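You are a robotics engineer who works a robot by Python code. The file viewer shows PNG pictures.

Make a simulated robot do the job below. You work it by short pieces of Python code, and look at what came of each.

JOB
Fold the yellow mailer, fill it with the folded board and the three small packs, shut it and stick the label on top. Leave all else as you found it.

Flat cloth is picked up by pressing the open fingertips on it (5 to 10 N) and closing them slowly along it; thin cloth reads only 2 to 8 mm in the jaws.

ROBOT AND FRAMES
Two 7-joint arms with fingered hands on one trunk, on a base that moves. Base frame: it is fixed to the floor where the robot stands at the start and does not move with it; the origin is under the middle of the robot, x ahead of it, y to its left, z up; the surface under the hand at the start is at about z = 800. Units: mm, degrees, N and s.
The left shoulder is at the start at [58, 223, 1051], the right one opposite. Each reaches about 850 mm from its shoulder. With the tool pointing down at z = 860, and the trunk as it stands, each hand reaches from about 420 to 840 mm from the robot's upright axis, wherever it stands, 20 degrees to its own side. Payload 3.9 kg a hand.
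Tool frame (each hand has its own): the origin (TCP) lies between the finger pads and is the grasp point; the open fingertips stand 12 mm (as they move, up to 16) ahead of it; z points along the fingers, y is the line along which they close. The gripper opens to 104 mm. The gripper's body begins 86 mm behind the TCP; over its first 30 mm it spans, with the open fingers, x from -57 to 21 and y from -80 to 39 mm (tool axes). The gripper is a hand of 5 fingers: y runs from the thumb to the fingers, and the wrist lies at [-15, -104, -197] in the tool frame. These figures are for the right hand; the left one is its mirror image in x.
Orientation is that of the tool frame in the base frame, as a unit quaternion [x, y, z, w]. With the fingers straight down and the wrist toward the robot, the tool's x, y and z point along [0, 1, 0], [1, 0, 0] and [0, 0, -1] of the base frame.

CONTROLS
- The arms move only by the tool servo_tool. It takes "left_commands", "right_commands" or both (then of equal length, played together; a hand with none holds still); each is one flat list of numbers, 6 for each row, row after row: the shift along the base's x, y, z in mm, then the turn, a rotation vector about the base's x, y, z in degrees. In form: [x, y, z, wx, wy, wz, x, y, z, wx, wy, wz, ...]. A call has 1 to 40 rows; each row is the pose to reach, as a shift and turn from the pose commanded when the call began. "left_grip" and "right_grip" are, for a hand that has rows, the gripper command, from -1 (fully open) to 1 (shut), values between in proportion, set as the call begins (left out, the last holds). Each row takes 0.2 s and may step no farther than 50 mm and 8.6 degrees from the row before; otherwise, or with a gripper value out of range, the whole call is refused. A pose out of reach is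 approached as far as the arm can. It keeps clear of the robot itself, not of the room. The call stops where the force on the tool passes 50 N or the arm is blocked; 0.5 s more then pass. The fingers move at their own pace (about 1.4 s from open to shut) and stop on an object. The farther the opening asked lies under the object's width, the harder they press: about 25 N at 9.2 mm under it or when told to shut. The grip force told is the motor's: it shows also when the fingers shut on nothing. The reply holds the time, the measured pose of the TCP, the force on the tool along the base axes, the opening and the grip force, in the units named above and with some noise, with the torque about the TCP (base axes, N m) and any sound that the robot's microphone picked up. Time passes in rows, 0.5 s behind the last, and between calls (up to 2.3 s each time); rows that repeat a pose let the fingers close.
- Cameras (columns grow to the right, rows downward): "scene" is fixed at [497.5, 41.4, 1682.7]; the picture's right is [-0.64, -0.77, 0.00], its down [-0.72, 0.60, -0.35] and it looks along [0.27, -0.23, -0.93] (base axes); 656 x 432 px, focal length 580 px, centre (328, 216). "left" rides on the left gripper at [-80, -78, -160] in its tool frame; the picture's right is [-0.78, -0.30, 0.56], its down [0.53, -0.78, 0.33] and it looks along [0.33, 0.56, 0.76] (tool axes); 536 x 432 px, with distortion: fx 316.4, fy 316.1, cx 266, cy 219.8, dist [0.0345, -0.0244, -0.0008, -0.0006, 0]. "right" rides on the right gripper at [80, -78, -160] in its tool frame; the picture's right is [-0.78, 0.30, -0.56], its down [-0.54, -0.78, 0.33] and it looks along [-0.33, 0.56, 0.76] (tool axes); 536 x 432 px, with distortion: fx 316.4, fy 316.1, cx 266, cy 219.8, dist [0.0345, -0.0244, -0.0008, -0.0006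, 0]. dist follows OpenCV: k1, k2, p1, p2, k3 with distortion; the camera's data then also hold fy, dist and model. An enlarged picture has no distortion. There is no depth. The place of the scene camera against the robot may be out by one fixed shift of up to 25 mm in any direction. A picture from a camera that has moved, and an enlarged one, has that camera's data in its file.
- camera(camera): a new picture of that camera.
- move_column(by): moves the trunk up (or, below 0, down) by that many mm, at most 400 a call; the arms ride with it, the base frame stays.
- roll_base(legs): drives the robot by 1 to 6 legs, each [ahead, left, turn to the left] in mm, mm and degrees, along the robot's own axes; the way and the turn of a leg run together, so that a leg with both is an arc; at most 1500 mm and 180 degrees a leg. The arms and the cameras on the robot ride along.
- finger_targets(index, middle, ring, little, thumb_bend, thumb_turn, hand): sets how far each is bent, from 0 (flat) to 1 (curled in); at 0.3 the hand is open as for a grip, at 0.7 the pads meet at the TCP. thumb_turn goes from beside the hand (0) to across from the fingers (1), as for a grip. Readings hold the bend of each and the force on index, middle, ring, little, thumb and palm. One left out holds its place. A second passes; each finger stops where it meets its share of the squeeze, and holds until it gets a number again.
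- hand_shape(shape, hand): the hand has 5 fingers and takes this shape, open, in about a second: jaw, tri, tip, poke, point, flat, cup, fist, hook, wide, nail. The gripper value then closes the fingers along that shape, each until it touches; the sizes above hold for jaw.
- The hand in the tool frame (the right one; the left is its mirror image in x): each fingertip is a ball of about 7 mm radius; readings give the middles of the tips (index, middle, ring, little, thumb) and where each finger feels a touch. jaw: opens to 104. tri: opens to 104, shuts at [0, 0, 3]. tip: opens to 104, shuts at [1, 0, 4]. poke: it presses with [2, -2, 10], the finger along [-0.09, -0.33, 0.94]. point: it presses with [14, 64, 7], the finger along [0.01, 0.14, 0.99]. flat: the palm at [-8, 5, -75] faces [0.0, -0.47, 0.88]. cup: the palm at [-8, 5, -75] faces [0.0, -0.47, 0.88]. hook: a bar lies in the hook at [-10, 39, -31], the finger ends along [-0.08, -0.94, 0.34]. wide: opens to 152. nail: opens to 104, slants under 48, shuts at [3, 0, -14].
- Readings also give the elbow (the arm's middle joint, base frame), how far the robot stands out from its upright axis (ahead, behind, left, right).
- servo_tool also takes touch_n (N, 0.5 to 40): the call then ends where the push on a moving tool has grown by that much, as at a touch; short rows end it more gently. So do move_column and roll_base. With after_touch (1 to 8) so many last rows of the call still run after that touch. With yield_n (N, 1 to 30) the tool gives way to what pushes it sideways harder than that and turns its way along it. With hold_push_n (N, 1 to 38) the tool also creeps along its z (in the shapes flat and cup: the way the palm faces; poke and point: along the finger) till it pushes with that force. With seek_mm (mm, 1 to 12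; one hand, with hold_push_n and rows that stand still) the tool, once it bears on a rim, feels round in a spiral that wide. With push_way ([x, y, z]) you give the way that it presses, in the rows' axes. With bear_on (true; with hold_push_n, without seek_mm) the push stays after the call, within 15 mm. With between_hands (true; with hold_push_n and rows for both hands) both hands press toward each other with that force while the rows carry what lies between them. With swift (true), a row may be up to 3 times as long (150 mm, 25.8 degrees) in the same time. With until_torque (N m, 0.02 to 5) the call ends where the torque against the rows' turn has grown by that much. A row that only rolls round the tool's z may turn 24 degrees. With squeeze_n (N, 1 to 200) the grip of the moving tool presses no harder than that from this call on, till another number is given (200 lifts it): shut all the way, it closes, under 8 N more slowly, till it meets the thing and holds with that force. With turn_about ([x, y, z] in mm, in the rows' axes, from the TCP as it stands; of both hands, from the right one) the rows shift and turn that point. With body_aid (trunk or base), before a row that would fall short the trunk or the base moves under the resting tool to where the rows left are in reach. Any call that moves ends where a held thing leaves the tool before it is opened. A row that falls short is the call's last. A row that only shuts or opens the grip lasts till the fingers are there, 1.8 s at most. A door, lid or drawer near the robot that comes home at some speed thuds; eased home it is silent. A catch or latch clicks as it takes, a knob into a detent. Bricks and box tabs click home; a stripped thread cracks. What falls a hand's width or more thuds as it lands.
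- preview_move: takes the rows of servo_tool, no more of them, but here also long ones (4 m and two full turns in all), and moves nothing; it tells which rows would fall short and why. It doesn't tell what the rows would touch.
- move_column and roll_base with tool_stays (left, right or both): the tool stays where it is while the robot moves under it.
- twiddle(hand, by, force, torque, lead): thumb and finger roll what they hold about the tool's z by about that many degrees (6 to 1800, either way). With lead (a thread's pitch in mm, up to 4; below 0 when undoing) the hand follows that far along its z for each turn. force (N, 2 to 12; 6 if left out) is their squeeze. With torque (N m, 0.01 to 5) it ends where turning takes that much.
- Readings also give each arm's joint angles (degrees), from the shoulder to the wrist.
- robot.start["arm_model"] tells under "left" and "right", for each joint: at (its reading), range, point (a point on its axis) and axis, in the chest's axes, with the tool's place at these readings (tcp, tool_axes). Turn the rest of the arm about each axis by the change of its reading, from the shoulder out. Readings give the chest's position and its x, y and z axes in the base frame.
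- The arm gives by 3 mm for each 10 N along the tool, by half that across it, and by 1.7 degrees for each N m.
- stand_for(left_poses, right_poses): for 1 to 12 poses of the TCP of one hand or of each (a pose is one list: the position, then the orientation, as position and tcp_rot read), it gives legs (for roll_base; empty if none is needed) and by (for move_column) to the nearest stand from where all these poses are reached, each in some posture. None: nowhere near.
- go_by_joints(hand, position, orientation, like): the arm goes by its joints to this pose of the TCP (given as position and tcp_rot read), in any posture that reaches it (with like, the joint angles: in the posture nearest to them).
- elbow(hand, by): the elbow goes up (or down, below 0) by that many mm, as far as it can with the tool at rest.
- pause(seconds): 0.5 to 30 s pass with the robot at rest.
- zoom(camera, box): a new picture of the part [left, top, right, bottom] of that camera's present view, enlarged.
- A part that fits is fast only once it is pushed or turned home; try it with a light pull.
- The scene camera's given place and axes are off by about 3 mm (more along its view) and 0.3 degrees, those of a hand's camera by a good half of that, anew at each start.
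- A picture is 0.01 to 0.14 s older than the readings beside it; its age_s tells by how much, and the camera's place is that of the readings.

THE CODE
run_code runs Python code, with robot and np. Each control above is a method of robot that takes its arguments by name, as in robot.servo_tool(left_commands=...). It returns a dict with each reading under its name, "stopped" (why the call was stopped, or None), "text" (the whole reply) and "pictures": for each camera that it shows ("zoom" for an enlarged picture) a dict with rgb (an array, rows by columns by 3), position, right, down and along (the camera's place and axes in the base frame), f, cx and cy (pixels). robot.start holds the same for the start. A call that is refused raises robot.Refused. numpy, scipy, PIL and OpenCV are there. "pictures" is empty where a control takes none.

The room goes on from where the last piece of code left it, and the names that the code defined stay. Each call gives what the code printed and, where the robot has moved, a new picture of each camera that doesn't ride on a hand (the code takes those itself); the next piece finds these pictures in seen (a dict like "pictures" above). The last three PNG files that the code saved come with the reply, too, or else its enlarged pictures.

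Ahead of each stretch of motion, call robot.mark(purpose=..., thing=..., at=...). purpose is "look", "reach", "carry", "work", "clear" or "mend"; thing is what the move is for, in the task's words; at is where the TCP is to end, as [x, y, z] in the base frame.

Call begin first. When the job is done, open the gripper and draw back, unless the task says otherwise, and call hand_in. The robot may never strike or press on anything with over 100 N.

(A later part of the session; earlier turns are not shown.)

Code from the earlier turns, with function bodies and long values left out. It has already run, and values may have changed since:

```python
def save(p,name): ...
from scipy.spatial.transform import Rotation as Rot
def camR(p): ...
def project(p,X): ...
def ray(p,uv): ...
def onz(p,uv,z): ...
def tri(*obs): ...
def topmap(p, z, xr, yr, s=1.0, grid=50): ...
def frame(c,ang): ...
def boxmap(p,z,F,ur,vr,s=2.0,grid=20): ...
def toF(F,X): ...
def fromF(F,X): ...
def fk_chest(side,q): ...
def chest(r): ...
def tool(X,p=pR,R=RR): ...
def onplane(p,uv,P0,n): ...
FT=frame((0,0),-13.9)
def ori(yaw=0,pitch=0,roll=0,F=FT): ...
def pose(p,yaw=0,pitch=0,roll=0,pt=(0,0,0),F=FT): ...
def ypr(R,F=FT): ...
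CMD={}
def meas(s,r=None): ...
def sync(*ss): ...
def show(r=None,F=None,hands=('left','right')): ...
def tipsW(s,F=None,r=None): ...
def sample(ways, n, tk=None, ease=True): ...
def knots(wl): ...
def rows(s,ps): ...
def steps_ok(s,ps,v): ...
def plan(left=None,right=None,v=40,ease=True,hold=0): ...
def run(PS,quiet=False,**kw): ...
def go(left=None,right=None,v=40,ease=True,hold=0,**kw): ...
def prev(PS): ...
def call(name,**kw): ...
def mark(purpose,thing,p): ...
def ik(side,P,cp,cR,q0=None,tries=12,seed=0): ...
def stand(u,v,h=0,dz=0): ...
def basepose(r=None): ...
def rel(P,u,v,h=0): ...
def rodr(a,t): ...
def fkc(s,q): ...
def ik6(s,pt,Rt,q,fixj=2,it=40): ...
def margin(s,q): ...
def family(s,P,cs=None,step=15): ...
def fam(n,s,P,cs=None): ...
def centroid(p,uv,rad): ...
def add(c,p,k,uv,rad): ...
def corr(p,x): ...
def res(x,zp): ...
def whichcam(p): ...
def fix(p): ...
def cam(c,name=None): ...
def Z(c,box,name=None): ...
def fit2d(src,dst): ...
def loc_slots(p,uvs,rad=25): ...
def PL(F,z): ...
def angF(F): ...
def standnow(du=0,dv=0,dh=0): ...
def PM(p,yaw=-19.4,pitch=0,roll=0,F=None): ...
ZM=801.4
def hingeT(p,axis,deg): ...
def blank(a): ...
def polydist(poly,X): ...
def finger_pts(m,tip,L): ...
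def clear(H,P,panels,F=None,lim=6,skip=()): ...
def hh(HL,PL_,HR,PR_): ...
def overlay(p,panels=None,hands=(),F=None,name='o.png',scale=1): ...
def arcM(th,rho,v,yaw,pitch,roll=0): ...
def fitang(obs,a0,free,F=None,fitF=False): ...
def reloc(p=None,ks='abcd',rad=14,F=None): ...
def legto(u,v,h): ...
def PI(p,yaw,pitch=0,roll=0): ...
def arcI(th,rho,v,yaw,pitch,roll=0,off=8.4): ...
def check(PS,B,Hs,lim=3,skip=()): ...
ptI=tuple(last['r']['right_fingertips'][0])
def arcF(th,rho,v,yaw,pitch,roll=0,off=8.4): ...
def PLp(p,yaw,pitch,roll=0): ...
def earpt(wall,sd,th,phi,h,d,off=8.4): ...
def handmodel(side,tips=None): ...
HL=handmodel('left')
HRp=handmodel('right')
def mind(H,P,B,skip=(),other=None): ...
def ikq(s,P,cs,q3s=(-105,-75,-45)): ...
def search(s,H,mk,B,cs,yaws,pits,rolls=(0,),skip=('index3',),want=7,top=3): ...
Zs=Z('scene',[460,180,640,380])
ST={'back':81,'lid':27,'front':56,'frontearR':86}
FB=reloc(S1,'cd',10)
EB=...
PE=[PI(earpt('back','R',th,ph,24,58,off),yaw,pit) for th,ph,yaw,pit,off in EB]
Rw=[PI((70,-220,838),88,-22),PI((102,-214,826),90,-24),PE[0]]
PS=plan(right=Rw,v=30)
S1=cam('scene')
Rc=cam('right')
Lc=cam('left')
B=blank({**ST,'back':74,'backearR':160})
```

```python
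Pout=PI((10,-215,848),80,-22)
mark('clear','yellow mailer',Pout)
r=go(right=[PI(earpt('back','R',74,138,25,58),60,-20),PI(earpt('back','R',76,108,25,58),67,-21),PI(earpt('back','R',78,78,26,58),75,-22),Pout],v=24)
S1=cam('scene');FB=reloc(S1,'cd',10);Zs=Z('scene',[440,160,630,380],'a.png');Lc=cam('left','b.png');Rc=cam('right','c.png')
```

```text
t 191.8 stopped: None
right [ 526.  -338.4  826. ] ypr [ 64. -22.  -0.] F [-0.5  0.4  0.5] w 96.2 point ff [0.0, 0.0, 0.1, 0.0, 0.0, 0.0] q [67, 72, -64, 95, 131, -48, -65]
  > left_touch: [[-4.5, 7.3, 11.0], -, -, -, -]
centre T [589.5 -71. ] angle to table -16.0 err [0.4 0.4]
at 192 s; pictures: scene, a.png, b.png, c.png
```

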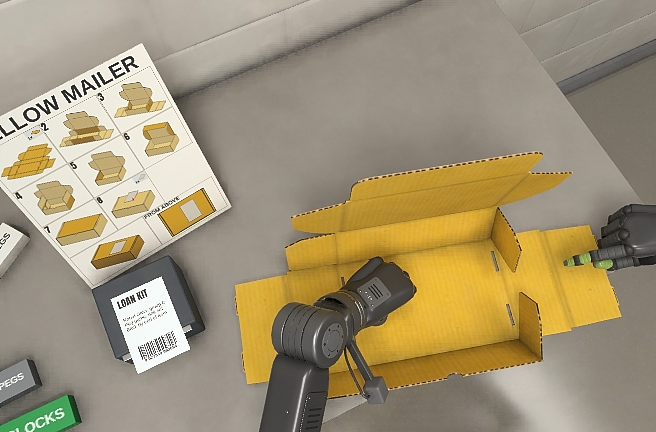

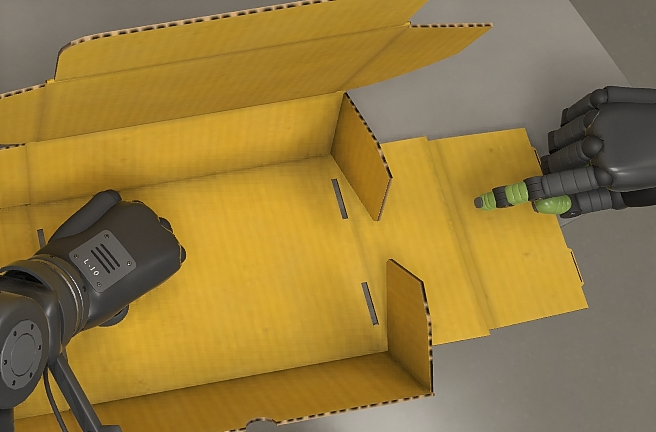

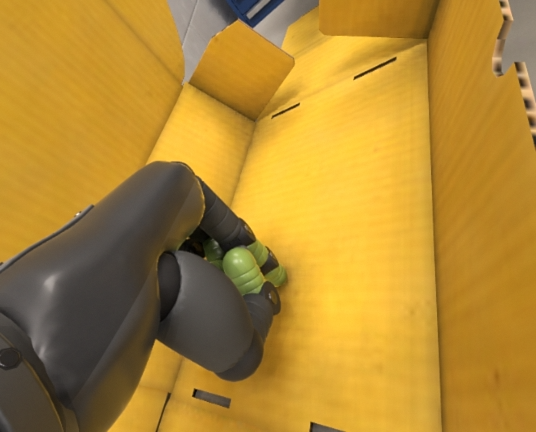

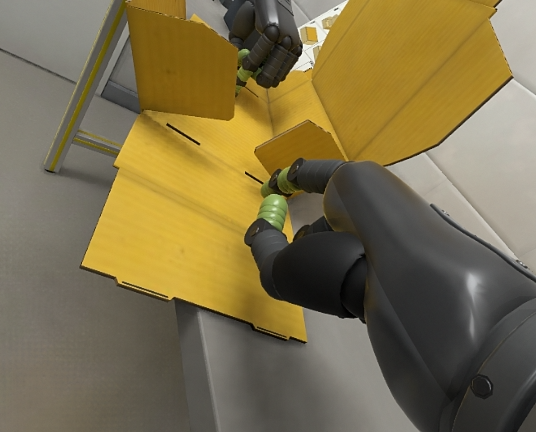

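```python
ST=fitang([(Zs,('backearR',1),(346,93)),(Zs,('backearR',3),(392,176)),(Zs,('backearR',4),(379,220)),(Rc,('backearR',4),(254,151)),(Zs,('dustR',2),(493,24)),(Rc,('dustR',2),(489,20)),
 (Zs,('front',1),(433,394)),(Zs,('frontearR',3),(393,260)),(Rc,('frontearR',3),(237,48)),(Rc,('frontearR',4),(233,115))],{**ST,'back':70,'backearR':85},['back','backearR','lid','front','frontearR'])
Zw=Z('right',[60,150,330,370],'a.png');overlay(Zw,blank(ST),name='b.png',scale=1.5)
for uv in [(198,304),(215,430),(176,300),(190,430)]: print(toF(FB,onz(Rc,uv,800)),toF(FT,onz(Rc,uv,800)))
```

```text
{'back': 71.8, 'backearR': 80.9, 'lid': 32.3, 'front': 62.7, 'frontearR': 96.6} err [ 0.4  4.2  1.1  1.8 16.7 23.1  6.6 11.   5.4  1.1]
[ -11.5 -285.2  800. ] [ 499.8 -342.   800. ]
[   3.9 -346.3  800. ] [ 497.7 -405.   800. ]
[ -25.3 -287.3  800. ] [ 486.  -340.2  800. ]
[  -9.  -347.6  800. ] [ 485.  -402.6  800. ]
at 192 s; pictures: a.png, b.png
```

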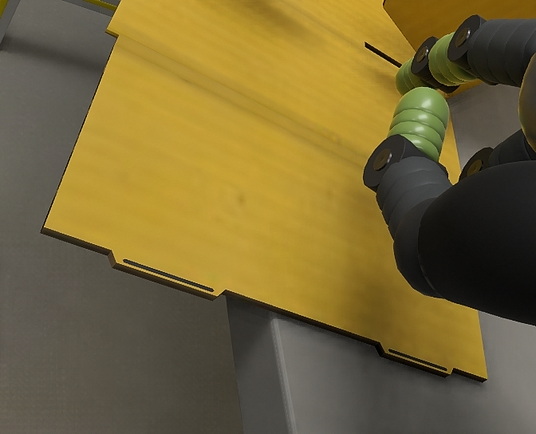

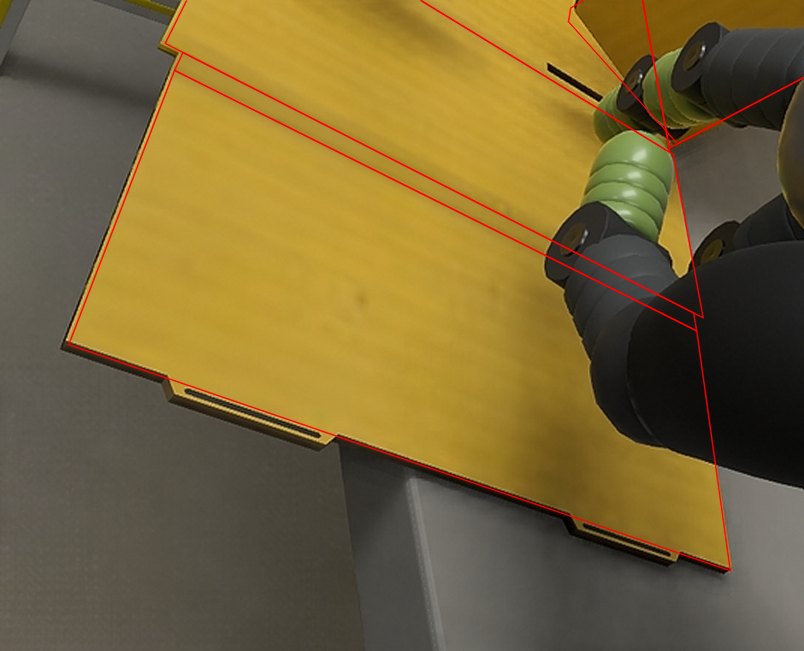

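```python
ST=fitang([(Zs,('backearR',1),(346,93)),(Zs,('backearR',4),(379,220)),(Rc,('backearR',4),(254,151)),(Zs,('dustR',2),(493,24)),(Rc,('dustR',3),(512,78)),
 (Zs,('front',1),(433,394)),(Rc,('frontearR',3),(237,48)),(Rc,('frontearR',4),(233,115))],ST,['back','backearR','lid','front','frontearR'])
def flappt(a,sd,along,v,off=8.4):
    T=hingeT((81,0),(0,-1,0),a['back'])@hingeT((159.5,0),(0,-1,0),a['lid']);return (T@np.array([159.5+along,v,ZM-off,1]))[:3]
c0=flappt(ST,'R',80,-170,16);c1=flappt({'back':77.5,'lid':ST['lid']+3},'R',80,-170);print(c0,c1)
Rw=[PI((70,-222,905),82,-20),PI(c0+[0,-42,-5],84,-18),PI(c0,84,-18)]
PS=plan(right=Rw,v=32);nb=check(PS,blank(ST),{'left':HL,'right':HRp});pr2=prev({'right':PS['right']+[PI(c1,84,-18)]})
print(clear(HRp,PI(c1,84,-18),blank({**ST,'back':77.5,'lid':ST['lid']+3})))
```

```text
{'back': 77.0, 'backearR': 80.4, 'lid': 17.2, 'front': 57.3, 'frontearR': 83.4} err [ 5.9  5.   8.6  2.2 50.6  0.7  1.1  1.4]
[ 108.8 -170.   958.8] [  95.6 -170.   958.4]
10 rows: every row is in reach
right fingertips at the last pose, as now bent (base frame): [[555.0, -405.0, 959.0], [525.0, -487.0, 993.0], [534.0, -500.0, 997.0], [543.0, -508.0, 1001.0], [529.0, -434.0, 975.0]]
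{'index1-dustR': 4, 'index2-dustR': 2, 'index3-dustR': 1}
at 192 s; pictures: scene
```

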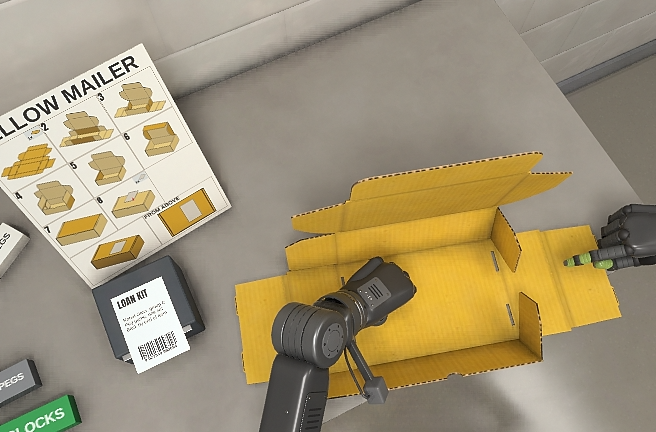

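```python
ST=fitang([(Zs,('backearR',1),(346,93)),(Zs,('backearR',4),(379,220)),(Rc,('backearR',4),(254,151)),(Zs,('dustR',2),(493,24)),(Rc,('dustR',2),(512,78)),
 (Zs,('front',1),(433,394)),(Rc,('frontearR',3),(237,48)),(Rc,('frontearR',4),(233,115))],ST,['back','backearR','lid','front','frontearR'])
overlay(Zs,blank(ST),name='a.png',scale=1.5);overlay(Rc,blank(ST),name='b.png',scale=1.5)
```

```text
{'back': 70.3, 'backearR': 81.4, 'lid': 26.4, 'front': 57.3, 'frontearR': 83.4} err [1.7 0.2 0.5 1.  3.4 0.7 1.1 1.4]
at 192 s; pictures: a.png, b.png
```

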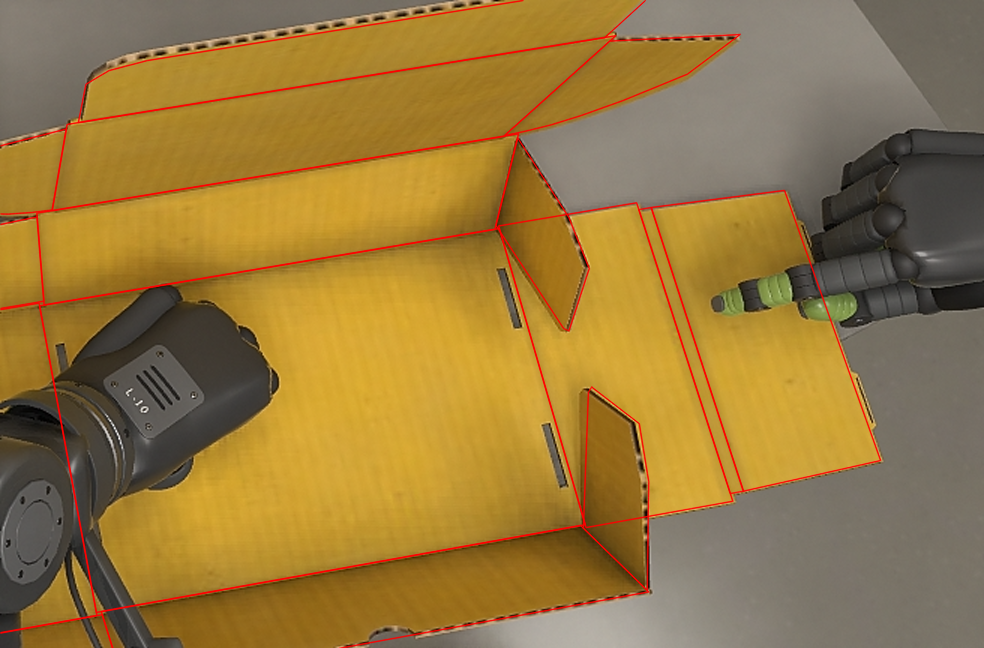

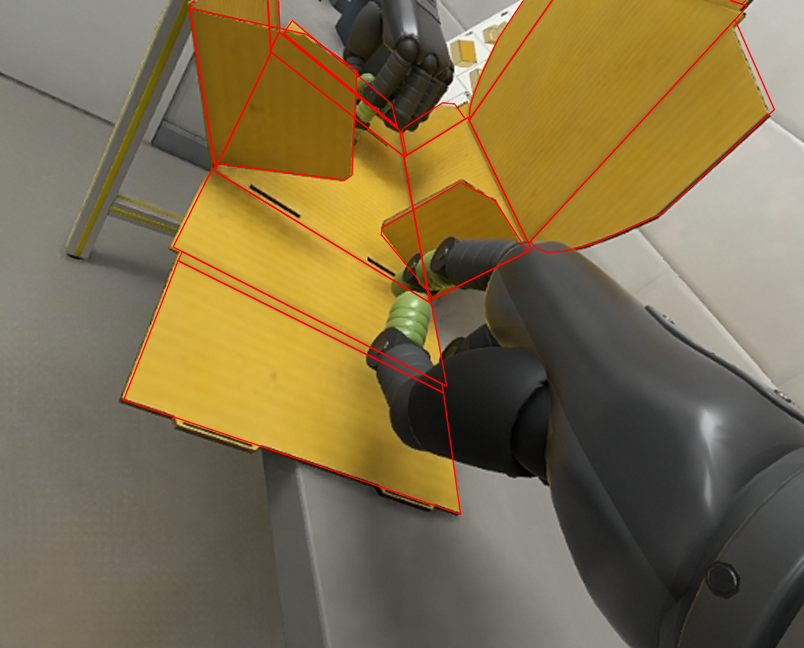

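```python
c0=flappt(ST,'R',80,-172,16);c1=flappt({'back':77.5,'lid':ST['lid']+2.5},'R',80,-172);print(c0,c1)
Rw=[PI((70,-222,905),82,-20),PI(c0+[0,-40,-5],88,-20),PI(c0,90,-20)]
PS=plan(right=Rw,v=32);nb=check(PS,blank(ST),{'left':HL,'right':HRp});pr2=prev({'right':PS['right']+[PI(c1,90,-20)]})
if 'every row is in reach' in pr2['text'] and nb==0:
    mark('work','yellow mailer',PI(c1,90,-20))
    run(PS,quiet=True);go(right=[PI(c1,90,-20)],v=8,quiet=True)
    Pout=PI((20,-275,900),80,-32);mark('clear','yellow mailer',Pout)
    r=go(right=[PI(c1+[6,-12,0],90,-20),PI(c1+[4,-45,-3],88,-21),Pout],v=30)
    Zs=Z('scene',[440,160,630,380]);overlay(Zs,blank({**ST,'back':77}),name='a.png',scale=1.5);Rc=cam('right');overlay(Rc,blank({**ST,'back':77}),name='b.png',scale=1.5)
```

```text
[ 114.1 -172.   956.6] [  83.4 -172.   957.2]
10 rows: every row is in reach
right fingertips at the last pose, as now bent (base frame): [[543.0, -400.0, 958.0], [521.0, -486.0, 989.0], [532.0, -498.0, 993.0], [542.0, -505.0, 996.0], [520.0, -432.0, 973.0]]
t 197.6 stopped: None
right [ 522.4 -393.9  868.2] ypr [ 63.9 -32.   -0.2] F [-0.1  0.6  0.2] w 96.2 point ff [0.1, 0.0, 0.0, 0.0, 0.0, 0.1] q [63, 77, -57, 88, 150, -57, -81]
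  > left_touch: [[-4.0, 7.8, 10.8], -, -, -, -]
at 198 s; pictures: scene, a.png, b.png
```

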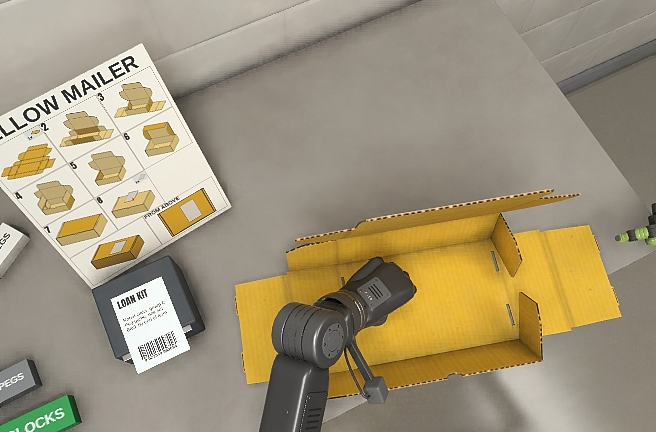

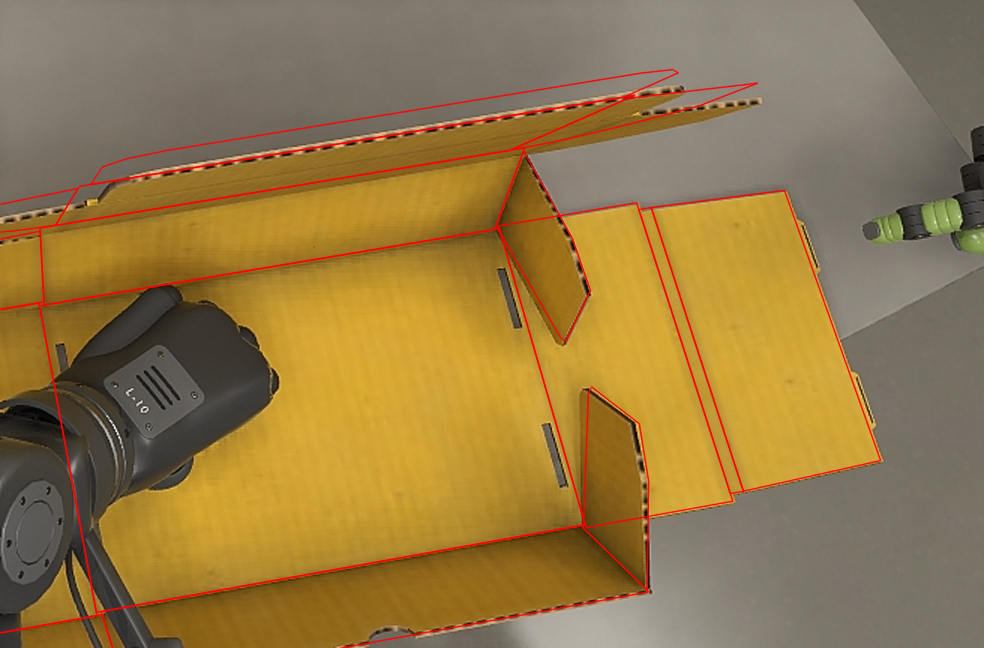

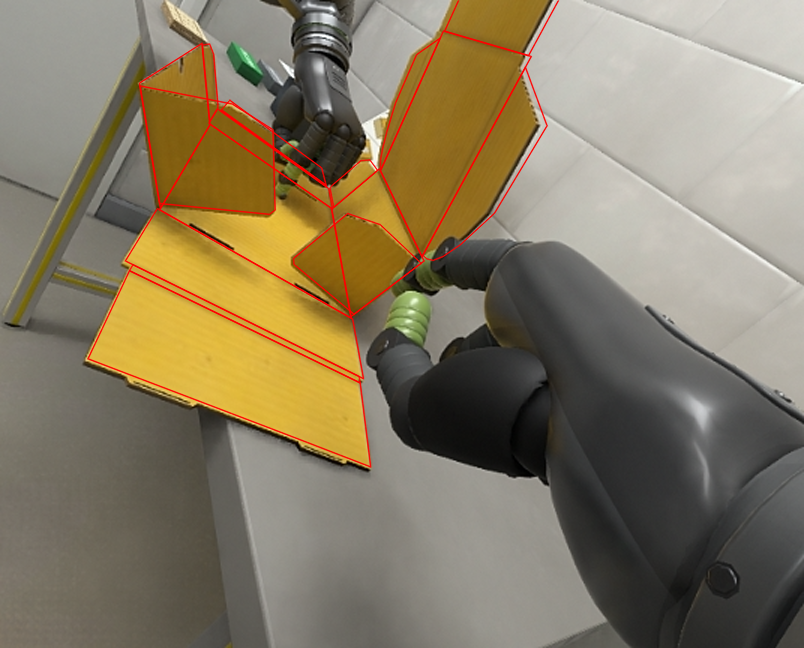

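```python
ST={**ST,'back':77,'lid':29}
def jawtips(w,side='right'):
    y=(w+15)/2;t=np.array([(6,y-0.5,3.8),(-11,y,4),(-27.5,y+0.5,-0.3),(-42.5,y*0.9+3.5,-12-7*w/104),(0,-y,2.5)])
    if side=='left': t[:,0]*=-1
    return t
def gv(w): return float(np.clip(1-2*w/104,-1,1))
def wingpt(sd,al,be,u,rho,off=8.4):
    sv=1 if sd=='L' else -1
    T=hingeT((0,127*sv),(sv,0,0),al)@hingeT((0,205*sv),(sv,0,0),be/2)@hingeT((0,212*sv),(sv,0,0),be/2)
    return (T@np.array([u,sv*(212+rho),ZM-off,1]))[:3]
def PJ(p,yaw,pitch,w=104,roll=0,side='right'): return pose(p,yaw,pitch,roll,pt=jawtips(w,side)[1],F=FB)
def PWall(th,v=35,h=47,yaw=0):
    t=np.radians(th);return pose((-81-h*np.cos(t),v,ZM+h*np.sin(t)),yaw,-(th-90)*0.5*0-(th-90)*-0.0,0,pt=(0,0,3),F=FB)
def PWall(th,v=35,h=47,pitch=None):
    t=np.radians(th);return pose((-81-h*np.cos(t),v,ZM+h*np.sin(t)),0,(th-90)*0.6 if pitch is None else pitch,0,pt=(0,0,3),F=FB)
HLj=handmodel('left',jawtips(0,'left'));HLo=handmodel('left',jawtips(104,'left'))
for th in (78,88): fam('L%d'%th,'left',PWall(th))
print(clear(HLo,PWall(78),blank(ST)),clear(HLj,PWall(78),blank({**ST,'front':78})))
# alpha,beta,u,rho,off,yaw,pitch,width
WR=[(0,0,-48,60,18,68,-42,104),(15,3,-48,61,11,68,-42,104),(35,5,-42,61,8.4,72,-42,104),(60,6,-30,61,8.4,78,-40,104),(90,6,-15,60,8.4,86,-36,104),
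    (90,45,-8,57,8.4,90,-32,104),(90,90,-5,55,8.4,90,-28,62),(90,135,-5,50,8.4,90,-8,42),(90,160,-5,47,8.4,90,-3,24),(90,180,-5,45,8.4,90,0,9)]
for al,be,u,rho,off,yaw,pit,w in WR:
    P=PJ(wingpt('R',al,be,u,rho,off),yaw,pit,w);H=handmodel('right',jawtips(w));B=blank({**ST,'front':85,'outerR':al,'innerR':be,'backearR':90,'frontearR':90});f=family('right',P,step=30)
    print(al,be,toF(FB,P[0]+P[1]@jawtips(w)[4]),max(f)[:2] if f else None,clear(H,P,B),hh(HLj,PWall(85),H,P))
```

```text
L78 left q3 ok: [-135, -120, -105, -90, -75, -60, -45, -30, -15] best (23, [123, 29, -120, 121, 50, -57, 94], [345, 309, 1159])
L88 left q3 ok: [-135, -120, -105, -90, -75, -60, -45, -30, -15] best (29, [112, 31, -105, 115, 58, -66, 78], [355, 320, 1107])
{} {'index3-front': -1, 'little3-front': 3, 'middle3-front': -1, 'ring3-front': 0, 'thumb2-front': -1}
0 0 [ -91.7 -350.8  704.9] (13, [71, 86, -105, 106, -151, -37, -147]) {'index1-innerR': 3, 'index2-innerR': -9, 'index3-innerR': -5, 'little3-innerR': 5, 'middle2-innerR': -9, 'middle3-innerR': -9, 'ring2-innerR': -7, 'ring3-innerR': -7} (288, 'index2', 'index3')
15 3 [ -91.7 -349.3  753.5] (9, [17, 92, -45, 112, -155, -34, -139]) {'index2-innerR': -10, 'index3-innerR': -10, 'middle2-innerR': -5, 'middle3-innerR': -8, 'ring2-innerR': -1, 'ring3-innerR': -5} (276, 'cam', 'index2')
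35 5 [ -80.1 -330.2  804.7] (7, [-6, 98, -15, 114, -157, -35, -131]) {'index2-innerR': -8, 'index3-innerR': -7, 'middle2-innerR': -7, 'middle3-innerR': -9, 'ring2-innerR': 2, 'ring3-innerR': -1} (237, 'cam', 'index2')
60 6 [ -59.9 -289.5  852.2] (23, [21, 75, -15, 112, 141, -40, -69]) {'index2-innerR': 1, 'index3-innerR': -3, 'middle2-innerR': -2, 'middle3-innerR': -3, 'ring3-innerR': 4} (191, 'cam', 'index2')
90 6 [ -32.8 -224.9  878.2] (39, [42, 49, -15, 105, 109, -64, -44]) {'index3-innerR': 0, 'middle2-innerR': 5, 'middle3-innerR': 0, 'ring3-innerR': 4} (139, 'palm', 'index3')
90 45 [ -19.  -191.7  870.3] (44, [63, 55, -45, 99, 120, -54, -50]) {'index3-innerR': 1, 'middle3-innerR': 0, 'ring3-innerR': 4} (105, 'palm', 'index3')
90 90 [ -16.  -135.7  857.9] (47, [62, 46, -45, 97, 108, -56, -44]) {'index3-innerR': 0, 'middle3-innerR': 0, 'ring3-innerR': 4, 'thumb2-frontearR': 3, 'thumb2-outerR': 1} (81, 'index1', 'index2')
90 135 [ -16.  -135.9  846.2] (48, [87, 47, -75, 96, 105, -57, -33]) {'index3-innerR': 0, 'middle3-innerR': 0, 'ring3-innerR': 3, 'thumb2-frontearR': 3, 'thumb2-outerR': 1} (78, 'index1', 'middle1')
90 160 [ -16.  -135.2  838.8] (49, [87, 46, -75, 95, 101, -61, -30]) {'index3-innerR': 0, 'middle3-innerR': 0, 'ring3-innerR': 2, 'thumb2-frontearR': 2, 'thumb2-outerR': 0} (86, 'index1', 'middle1')
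90 180 [ -16.  -135.6  835.9] (49, [87, 45, -75, 95, 99, -64, -29]) {'index3-frontearR': 4, 'index3-innerR': 0, 'little3-innerR': 3, 'middle3-frontearR': 5, 'middle3-innerR': 0, 'ring3-backearR': 5, 'ring3-innerR': 1, 'thumb2-frontearR': 3, 'thumb2-outerR': 0} (96, 'index1', 'middle1')
at 198 s; pictures: none, as the robot has not moved
```

```python
HRo=handmodel('right',jawtips(104))
def q5s(P,s='right'):
    f=family(s,P,step=30);return [(x[1][4],x[1][5],x[0]) for x in f if x[1][2] in(-105,-75,-45,-15)]
for al,u,off in ((0,-52,22),(30,-45,14),(60,-30,8.4)):
    B=blank({**ST,'front':78,'outerR':al,'innerR':4})
    for yaw in (25,45,65,80):
        for pit in (-40,-28,-18):
            P=PJ(wingpt('R',al,4,u,58,off),yaw,pit);c=clear(HRo,P,B,lim=2)
            print(al,yaw,pit,q5s(P),min(c.values()) if c else '',[k for k in c if 'table' in k or 'ear' in k])
```

```text
0 25 -40 [(-53, -60, 8), (-53, -56, 8), (-52, -51, 8), (-46, -38, 8)] -10 []
0 25 -28 [(-27, -53, 2), (-26, -52, 2), (-24, -50, 2), (-16, -46, 2)] -9 []
0 25 -18 [(0, -52, -1), (1, -52, -1), (3, -52, -1), (9, -53, -1)] -9 []
0 45 -40 [(-86, -32, 18), (-86, -32, 18), (-86, -31, 18), (-86, -30, 18)] -10 []
0 45 -28 [(-44, -16, 12), (-49, -17, 12), (-53, -20, 12)] -9 []
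0 45 -18 [(24, -19, 9), (19, -18, 9), (11, -17, 10)] -10 []
0 65 -40 [(-148, -32, 16), (-149, -32, 15), (-152, -31, 12), (-160, -29, 4)] -10 []
0 65 -28 [(176, -19, -12), (180, -19, -16), (-174, -19, -10), (-146, -22, 18)] -10 []
0 65 -18 [(125, -21, 24), (128, -20, 24), (133, -18, 24), (165, -13, -1)] -10 []
0 80 -40 [(-171, -48, -7), (-177, -47, -13), (175, -47, -11), (156, -50, 8)] -10 []
0 80 -28 [(166, -39, -2), (162, -40, 2), (157, -41, 7), (145, -44, 19)] -10 []
0 80 -18 [(143, -38, 21), (140, -39, 24), (136, -41, 28), (127, -46, 36)] -10 []
30 25 -40 [(-34, -57, -3), (-34, -56, -3), (-32, -54, -3), (-27, -49, -3)] -10 []
30 25 -28 [(-2, -55, -7), (-1, -55, -7), (0, -55, -7), (4, -55, -7)] -8 []
30 25 -18 [(26, -58, -6), (27, -59, -6), (28, -61, -6), (31, -65, -6)] -8 []
30 45 -40 [(-63, -19, 8), (-66, -23, 8), (-69, -28, 8)] -10 []
30 45 -28 [(25, -16, 5), (9, -15, 5), (-15, -15, 5)] -9 []
30 45 -18 [(58, -32, 5), (55, -29, 5), (51, -25, 5)] -8 []
30 65 -40 [(-167, -24, -3), (-159, -24, 5), (-150, -26, 14)] -9 []
30 65 -28 [(139, -22, 21), (149, -20, 15), (165, -18, -1)] -10 []
30 65 -18 [(113, -33, 20), (116, -31, 20), (120, -28, 20)] -9 []
30 80 -40 [(179, -44, -15), (177, -44, -13), (174, -44, -10), (166, -45, -2)] -9 []
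30 80 -28 [(153, -42, 11), (153, -42, 11), (152, -42, 12), (148, -43, 16)] -9 []
30 80 -18 [(135, -45, 29), (133, -46, 31), (131, -47, 32), (126, -51, 32)] -9 []
60 25 -40 [(-11, -69, -7), (-9, -67, -7), (-6, -66, -7), (3, -65, -7)] -8 []
60 25 -28 [(18, -68, -6), (20, -71, -6), (22, -75, -6), (22, -85, -6)] -9 []
60 25 -18 [(41, -68, -3), (42, -75, -3), (41, -83, -3), (34, -102, -3)] -9 []
60 45 -40 [(-11, -23, 3), (-11, -23, 3), (-10, -23, 3), (-7, -23, 3)] -10 []
60 45 -28 [(39, -31, 3), (40, -32, 3), (41, -33, 3), (46, -37, 3)] -8 []
60 45 -18 [(61, -43, 5), (62, -46, 5), (63, -50, 5), (63, -62, 5)] -9 []
60 65 -40 [(170, -13, -6), (170, -13, -6), (169, -13, -5), (164, -13, 0)] -6 []
60 65 -28 [(115, -23, 18), (113, -24, 18), (112, -25, 18), (108, -29, 18)] -8 []
60 65 -18 [(105, -37, 19), (102, -40, 19), (100, -43, 19), (94, -54, 19)] -9 []
60 80 -40 [(172, -36, -8), (165, -37, -1), (157, -38, 7), (140, -44, 24)] -4 []
60 80 -28 [(145, -39, 19), (139, -41, 25), (133, -44, 31), (119, -54, 32)] -8 []
60 80 -18 [(130, -45, 32), (124, -50, 32), (118, -55, 32), (106, -69, 32)] -9 []
at 198 s; pictures: none, as the robot has not moved
```

```python
sync('left');c0=tipsW('left',FB)[0]
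Pup=pose((-91,35,912),0,-7,0,pt=(0,0,3),F=FB)
Lw=[PLp(c0+[-2,0,35],-58,-12),PLp((-35,44,898),-30,-10),Pup]
Rw=[PI((-10,-285,895),80,-28),PI((-45,-295,885),80,-24),PI((-62,-300,872),80,-20)]
PS=plan(left=Lw,right=Rw,v=36);nb=check(PS,blank(ST),{'left':HL,'right':HRp},skip=('index3',));pr=prev(PS)
if 'every row is in reach' in pr['text'] and nb==0:
    mark('reach','yellow mailer',PWall(78))
    run(PS,quiet=True)
    r=call('hand_shape',shape='jaw',hand='left')
    r=call('hand_shape',shape='wide',hand='right');show();print(r['left_fingertips'],r['right_fingertips'])
    S1=cam('scene');FB=reloc(S1,'acd',10);overlay(S1,blank(ST),name='a.png',scale=1.5)
```

```text
12 rows: every row is in reach
left fingertips at the last pose, as now bent (base frame): [[495.0, -138.0, 900.0], [490.0, -122.0, 950.0], [495.0, -106.0, 958.0], [499.0, -94.0, 964.0], [484.0, -136.0, 944.0]]
right fingertips at the last pose, as now bent (base frame): [[353.0, -439.0, 873.0], [317.0, -520.0, 904.0], [325.0, -533.0, 907.0], [334.0, -542.0, 911.0], [325.0, -466.0, 887.0]]
t 202.9 stopped: None
left [511.6 -12.2 904.7] ypr [-16.4  -6.   -0.6] F [0.1 0.3 1.1] w 94.7 jaw ff [0.0, 0.1, 0.0, 0.0, 0.0, 0.0] q [81, 30, -61, 121, 46, -94, 59]
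right [ 434.5 -400.4  850.1] ypr [ 63.9 -20.    0.3] F [ 0.2  0.3 -0.6] w 126.4 wide ff [0.1, 0.0, 0.0, 0.0, 0.0, 0.0] q [58, 92, -58, 106, 144, -51, -75]
[[-5.2, 57.1, 2.7], [11.2, 58.9, 3.8], [28.1, 60.0, 1.0], [42.8, 57.0, -19.5], [0.1, -58.4, 0.7]] [[5.9, 81.9, -14.3], [-10.6, 74.7, -9.7], [-30.7, 74.3, -12.1], [-45.6, 66.2, -25.8], [3.3, -79.6, -10.0]]
centre T [590.1 -71.2] angle to table -16.04 err [0.2 0.2 0.1]
at 204 s; pictures: scene, a.png
```

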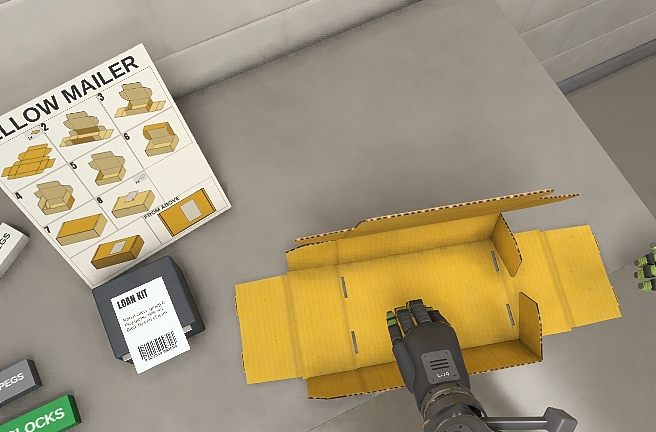

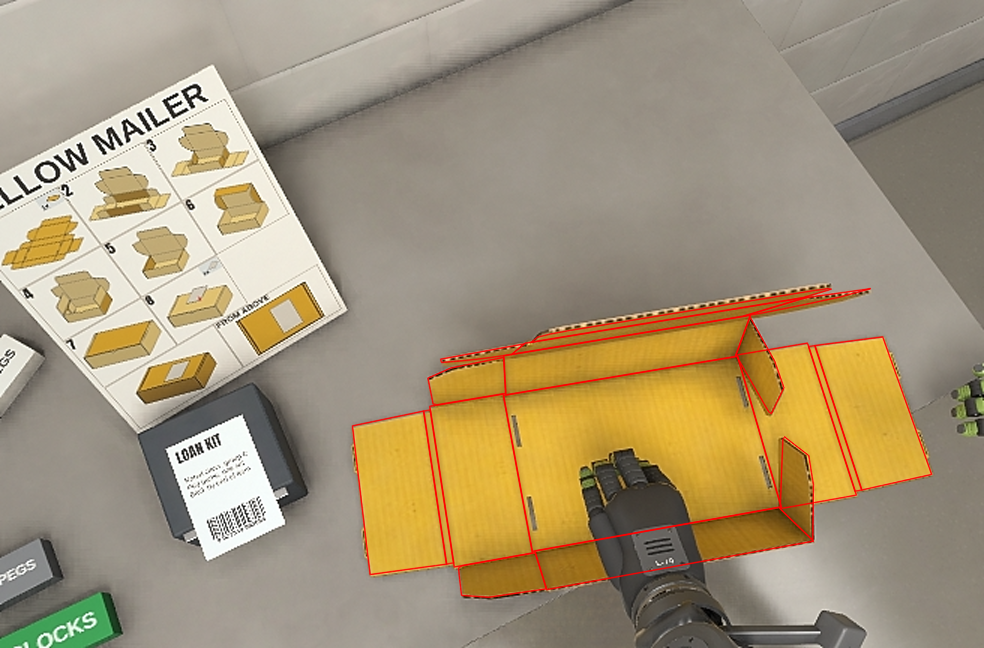

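```python
go(left=[PWall(79,h=48)],v=22,quiet=True)
mark('work','yellow mailer',PWall(79,h=47))
r=go(left=[PWall(79,h=48)],hold=7,left_grip=1,squeeze_n=18)
print(r['left_fingertips'],r['left_grip_force'],r['right_fingertips'],r['right_width'])
S1=cam('scene');FB=reloc(S1,'acd',10);overlay(S1,blank({**ST,'front':79}),name='a.png',scale=1.5)
Rc=cam('right');overlay(Rc,blank({**ST,'front':79}),name='b.png',scale=1.5)
print(tipsW('left',FB))
```

```text
t 212.1 stopped: None
left [512.4 -14.4 840.7] ypr [-16.6  -5.6  -0.4] F [-0.1 -0.8  3.2] w 0.0 jaw ff [13.0, 2.3, 3.8, 0.0, 18.1, 0.0] q [75, 32, -67, 120, 38, -88, 60]
  > left_mean force: [-0.2, -0.26, 0.68]
  > left_touch: [[-2.7, -2.1, 4.9], [11.6, -2.1, 4.2], [28.6, -3.0, 2.5], -, [1.6, -6.0, 1.9]]
  > right_mean force: [0.17, 0.14, -0.06]
[[-3.2, 1.6, 3.7], [10.3, 2.6, 2.0], [29.7, 1.7, 0.9], [43.6, 2.6, -11.0], [1.4, -10.5, 2.8]] 17.9 [[6.0, 82.1, -15.0], [-11.1, 83.1, -12.9], [-27.0, 82.7, -17.1], [-46.7, 76.7, -37.9], [0.0, -84.6, -15.2]] 151.8
centre T [590.6 -70.9] angle to table -15.86 err [0.1 0.6 0.6]
[[ -88.8   29.7  837.2]
 [ -87.7   43.2  838.9]
 [ -88.5   62.6  839.8]
 [ -88.5   76.6  851.6]
 [-100.8   34.5  836.9]]
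at 212 s; pictures: scene, a.png, b.png
```

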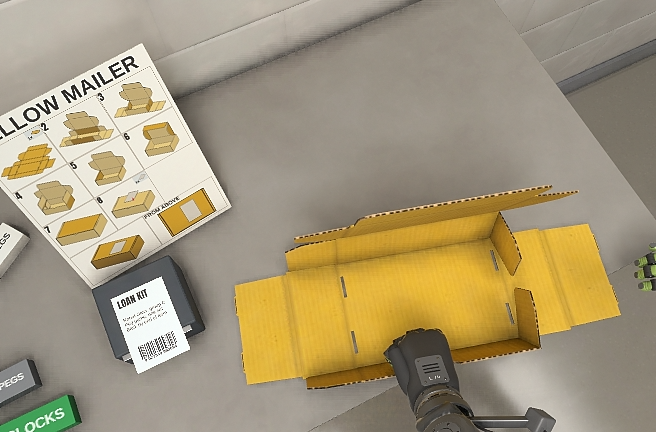

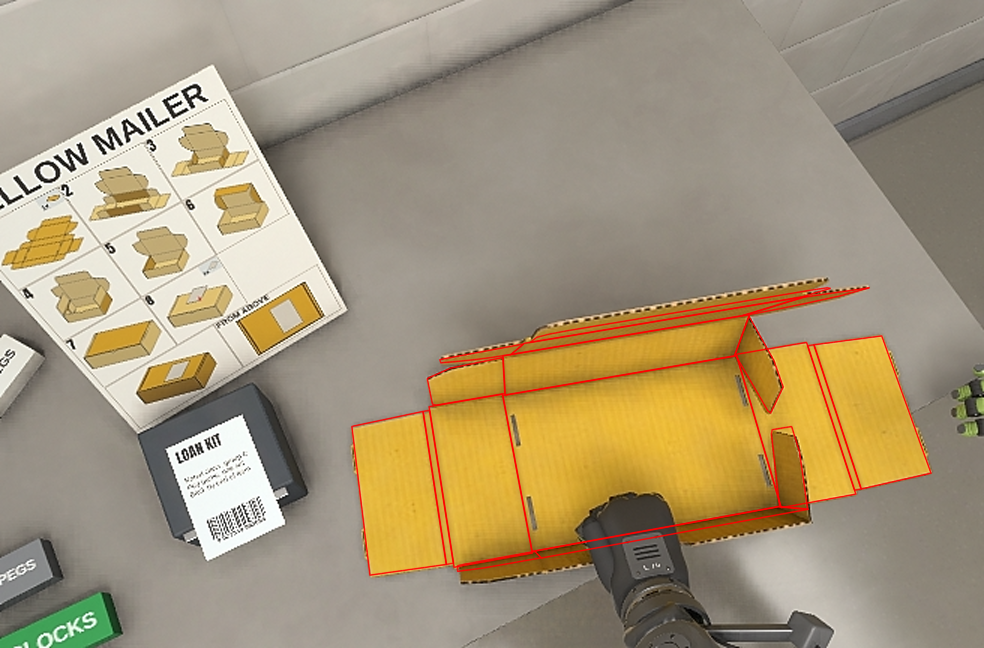

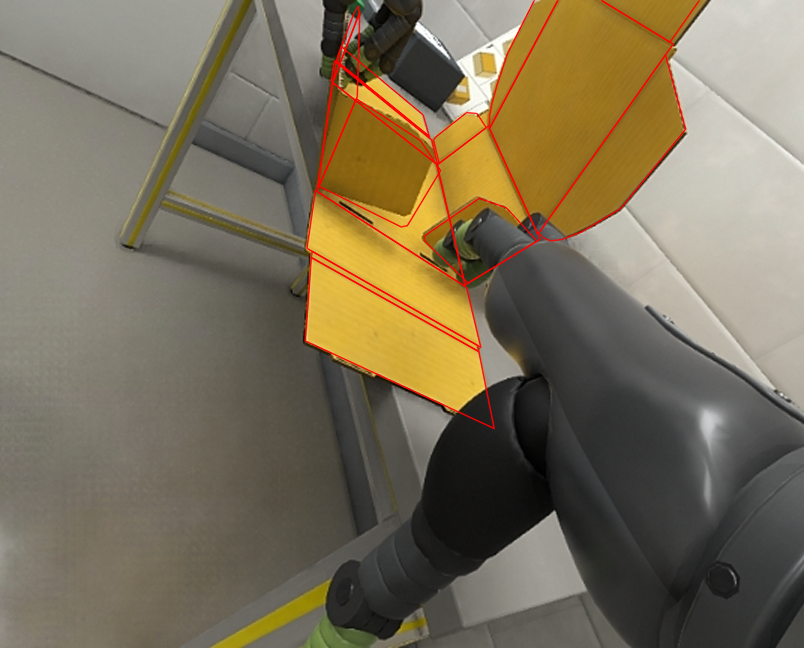

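```python
sync('left');p,R=CMD['left'];du=FB[1]@np.array([1.,0,0])
Rn=Rot.from_rotvec(R[:,0]*np.radians(2)).as_matrix()@R
r=go(left=[(p+5*du+[0,0,0.5],Rn)],v=3,hold=6,hold_push_n=10,bear_on=True)
print(tipsW('left',FB)[[0,4]])
r=call('finger_targets',hand='right',index=0.0,middle=0.0,ring=0.0,little=0.0);show();print(r['right_fingertips'])
tipsFlat=np.array([(12.4,96,-25.2),(-11,107,-22),(-31.3,97,-24.4),(-55.5,74.7,-36.2),(0,-84.6,-15.2)]);HRf=handmodel('right',tipsFlat);HLj=handmodel('left')
S1=cam('scene');FB=reloc(S1,'acd',10);ST['front']=78;overlay(S1,blank(ST),name='a.png',scale=1.5)
def PFl(p,yaw,pitch): return pose(p,yaw,pitch,0,pt=tipsFlat[1],F=FB)
WA=[(0,0,-60,57,17,76,-19),(18,3,-57,58,9,76,-19),(40,5,-44,59,8.4,78,-19),(62,6,-28,60,8.4,82,-20)]
PA=[PFl(wingpt('R',al,be,u,rho,off),yaw,pit) for al,be,u,rho,off,yaw,pit in WA]
for w_,P in zip(WA,PA): print(w_[0],clear(HRf,P,blank({**ST,'outerR':w_[0],'innerR':w_[1]}),lim=8),q5s(P))
Rw=[PFl((-68,-308,830),77,-19),PFl((-68,-303,790),76,-19),PA[0]]
PS=plan(right=Rw,v=24);nb=check(PS,blank(ST),{'left':HLj,'right':HRf});pr2=prev({'right':PS['right']+PA})
```

```text
t 214.0 stopped: None
left [516.3 -14.5 840.9] ypr [-16.4  -3.6  -0.5] F [-2.3  3.   7.9] w 0.0 jaw ff [10.8, 1.5, 5.7, 0.0, 18.5, 0.0] q [76, 31, -66, 118, 40, -88, 59]
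  > left_mean force: [-2.2, 2.25, 9.78]
  > left_touch: [[-7.5, -2.3, 5.0], [11.6, -2.1, 2.5], [27.5, -3.2, 1.1], -, [-0.8, -5.1, 1.9]]
  > right_mean force: [0.03, 0.22, -0.22]
[[-84.1  26.7 837. ]
 [-96.8  34.  836.8]]
t 215.3 stopped: None
left [516.7 -14.4 840.8] ypr [-16.6  -3.7  -0.4] F [-1.8  3.6  9.8] w 0.0 jaw ff [12.4, 1.2, 5.7, 0.0, 19.3, 0.0] q [76, 31, -66, 118, 40, -88, 59]
right [ 434.7 -401.7  851.1] ypr [ 63.9 -20.    0.3] F [ 0.6  0.7 -0.2] w 166.4 fingers ff [0.0, 0.0, 0.0, 0.0, 0.1, 0.1] q [58, 92, -58, 106, 144, -51, -75]
  > left_mean force: [-1.52, 2.87, 9.41]
  > left_touch: [[-8.0, -1.6, 5.4], [10.6, -1.1, 2.6], [28.2, -3.0, 1.1], -, [0.6, -4.6, 1.6]]
  > right_mean force: [-0.07, 0.04, 0.01]
[[12.0, 96.9, -24.8], [-10.0, 90.9, -9.7], [-31.7, 94.8, -20.9], [-53.7, 74.9, -37.4], [0.0, -84.6, -15.2]]
centre T [591.5 -70.7] angle to table -15.62 err [0.1 0.4 0.5]
0 {'index2-innerR': 6, 'index3-innerR': 6, 'little3-table': 8, 'middle2-innerR': -4, 'middle3-innerR': -3, 'ring2-innerR': 3, 'ring3-innerR': 3} [(153, -34, 11), (153, -34, 11), (153, -34, 11), (151, -35, 13)]
18 {'index2-innerR': 5, 'index3-innerR': 4, 'middle2-innerR': -4, 'middle3-innerR': -4, 'ring2-innerR': 7, 'ring3-innerR': 5} [(143, -39, 21), (147, -38, 17), (152, -36, 12)]
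40 {'index3-innerR': 5, 'middle2-innerR': 3, 'middle3-innerR': 0} [(137, -44, 27), (138, -44, 26), (139, -43, 25), (143, -42, 21)]
62 {'index3-innerR': 8, 'middle3-innerR': 0} [(138, -46, 26), (134, -49, 30), (128, -53, 36), (116, -63, 36)]
8 {'right': {'middle2-innerR': 2, 'middle3-innerR': 2}} (296, 'index2', 'middle3')
9 {'right': {'middle2-innerR': -4, 'middle3-innerR': -3}} (285, 'index2', 'middle3')
14 rows: every row is in reach
right fingertips at the last pose, as now bent (base frame): [[412.0, -362.0, 929.0], [429.0, -376.0, 913.0], [446.0, -390.0, 924.0], [450.0, -421.0, 933.0], [320.0, -502.0, 858.0]]
at 215 s; pictures: scene, a.png
```

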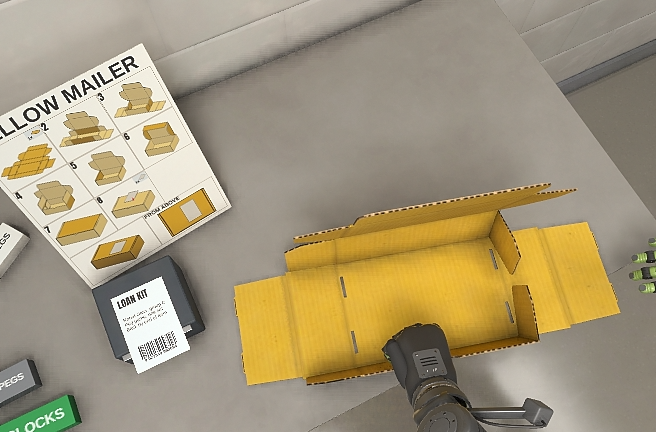

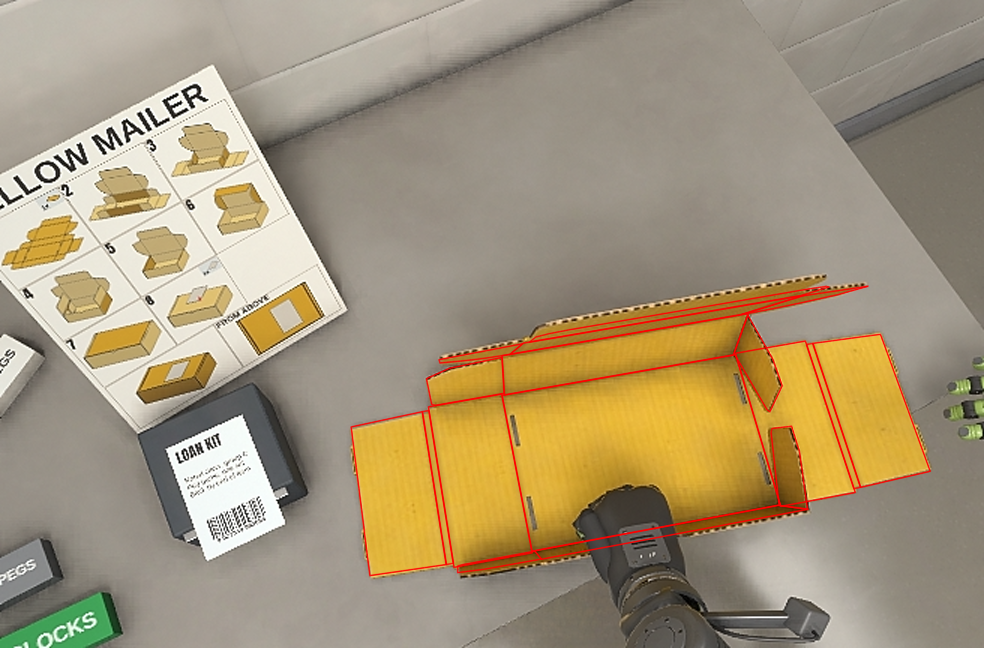

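```python
mark('reach','yellow mailer',PA[0])
r=run(PS,quiet=True);print(r['right_fingertips'],tipsW('right',FB)[1])
mark('work','yellow mailer',PA[-1])
r=go(right=PA[1:],v=18)
S1=cam('scene');Rc=cam('right');B=blank({**ST,'front':75,'outerR':60,'innerR':6})
overlay(S1,B,name='a.png',scale=1.5);overlay(Rc,B,name='b.png',scale=1.5);Z('scene',[450,160,630,370],'c.png')
```

```text
[[12.0, 96.9, -24.8], [-11.2, 105.8, -19.0], [-33.7, 97.4, -23.8], [-53.7, 74.9, -37.4], [0.0, -84.6, -15.2]] [ -60.8 -267.1  782. ]
t 221.2 stopped: None
right [ 465.3 -334.5  873. ] ypr [ 66.1 -20.2  -0. ] F [-0.4 -0.6  0.5] w 166.3 fingers ff [0.0, 0.8, 0.0, 0.0, 0.1, 0.0] q [63, 82, -55, 109, 130, -51, -57]
  > left_touch: [[-5.6, -0.1, 4.8], [11.2, -0.7, 3.6], [27.6, -3.4, 1.3], -, [-0.1, -3.1, 1.8]]
  > right_touch: [-, [-8.2, 117.2, -23.3], -, -, -]
at 221 s; pictures: scene, a.png, b.png, c.png
```

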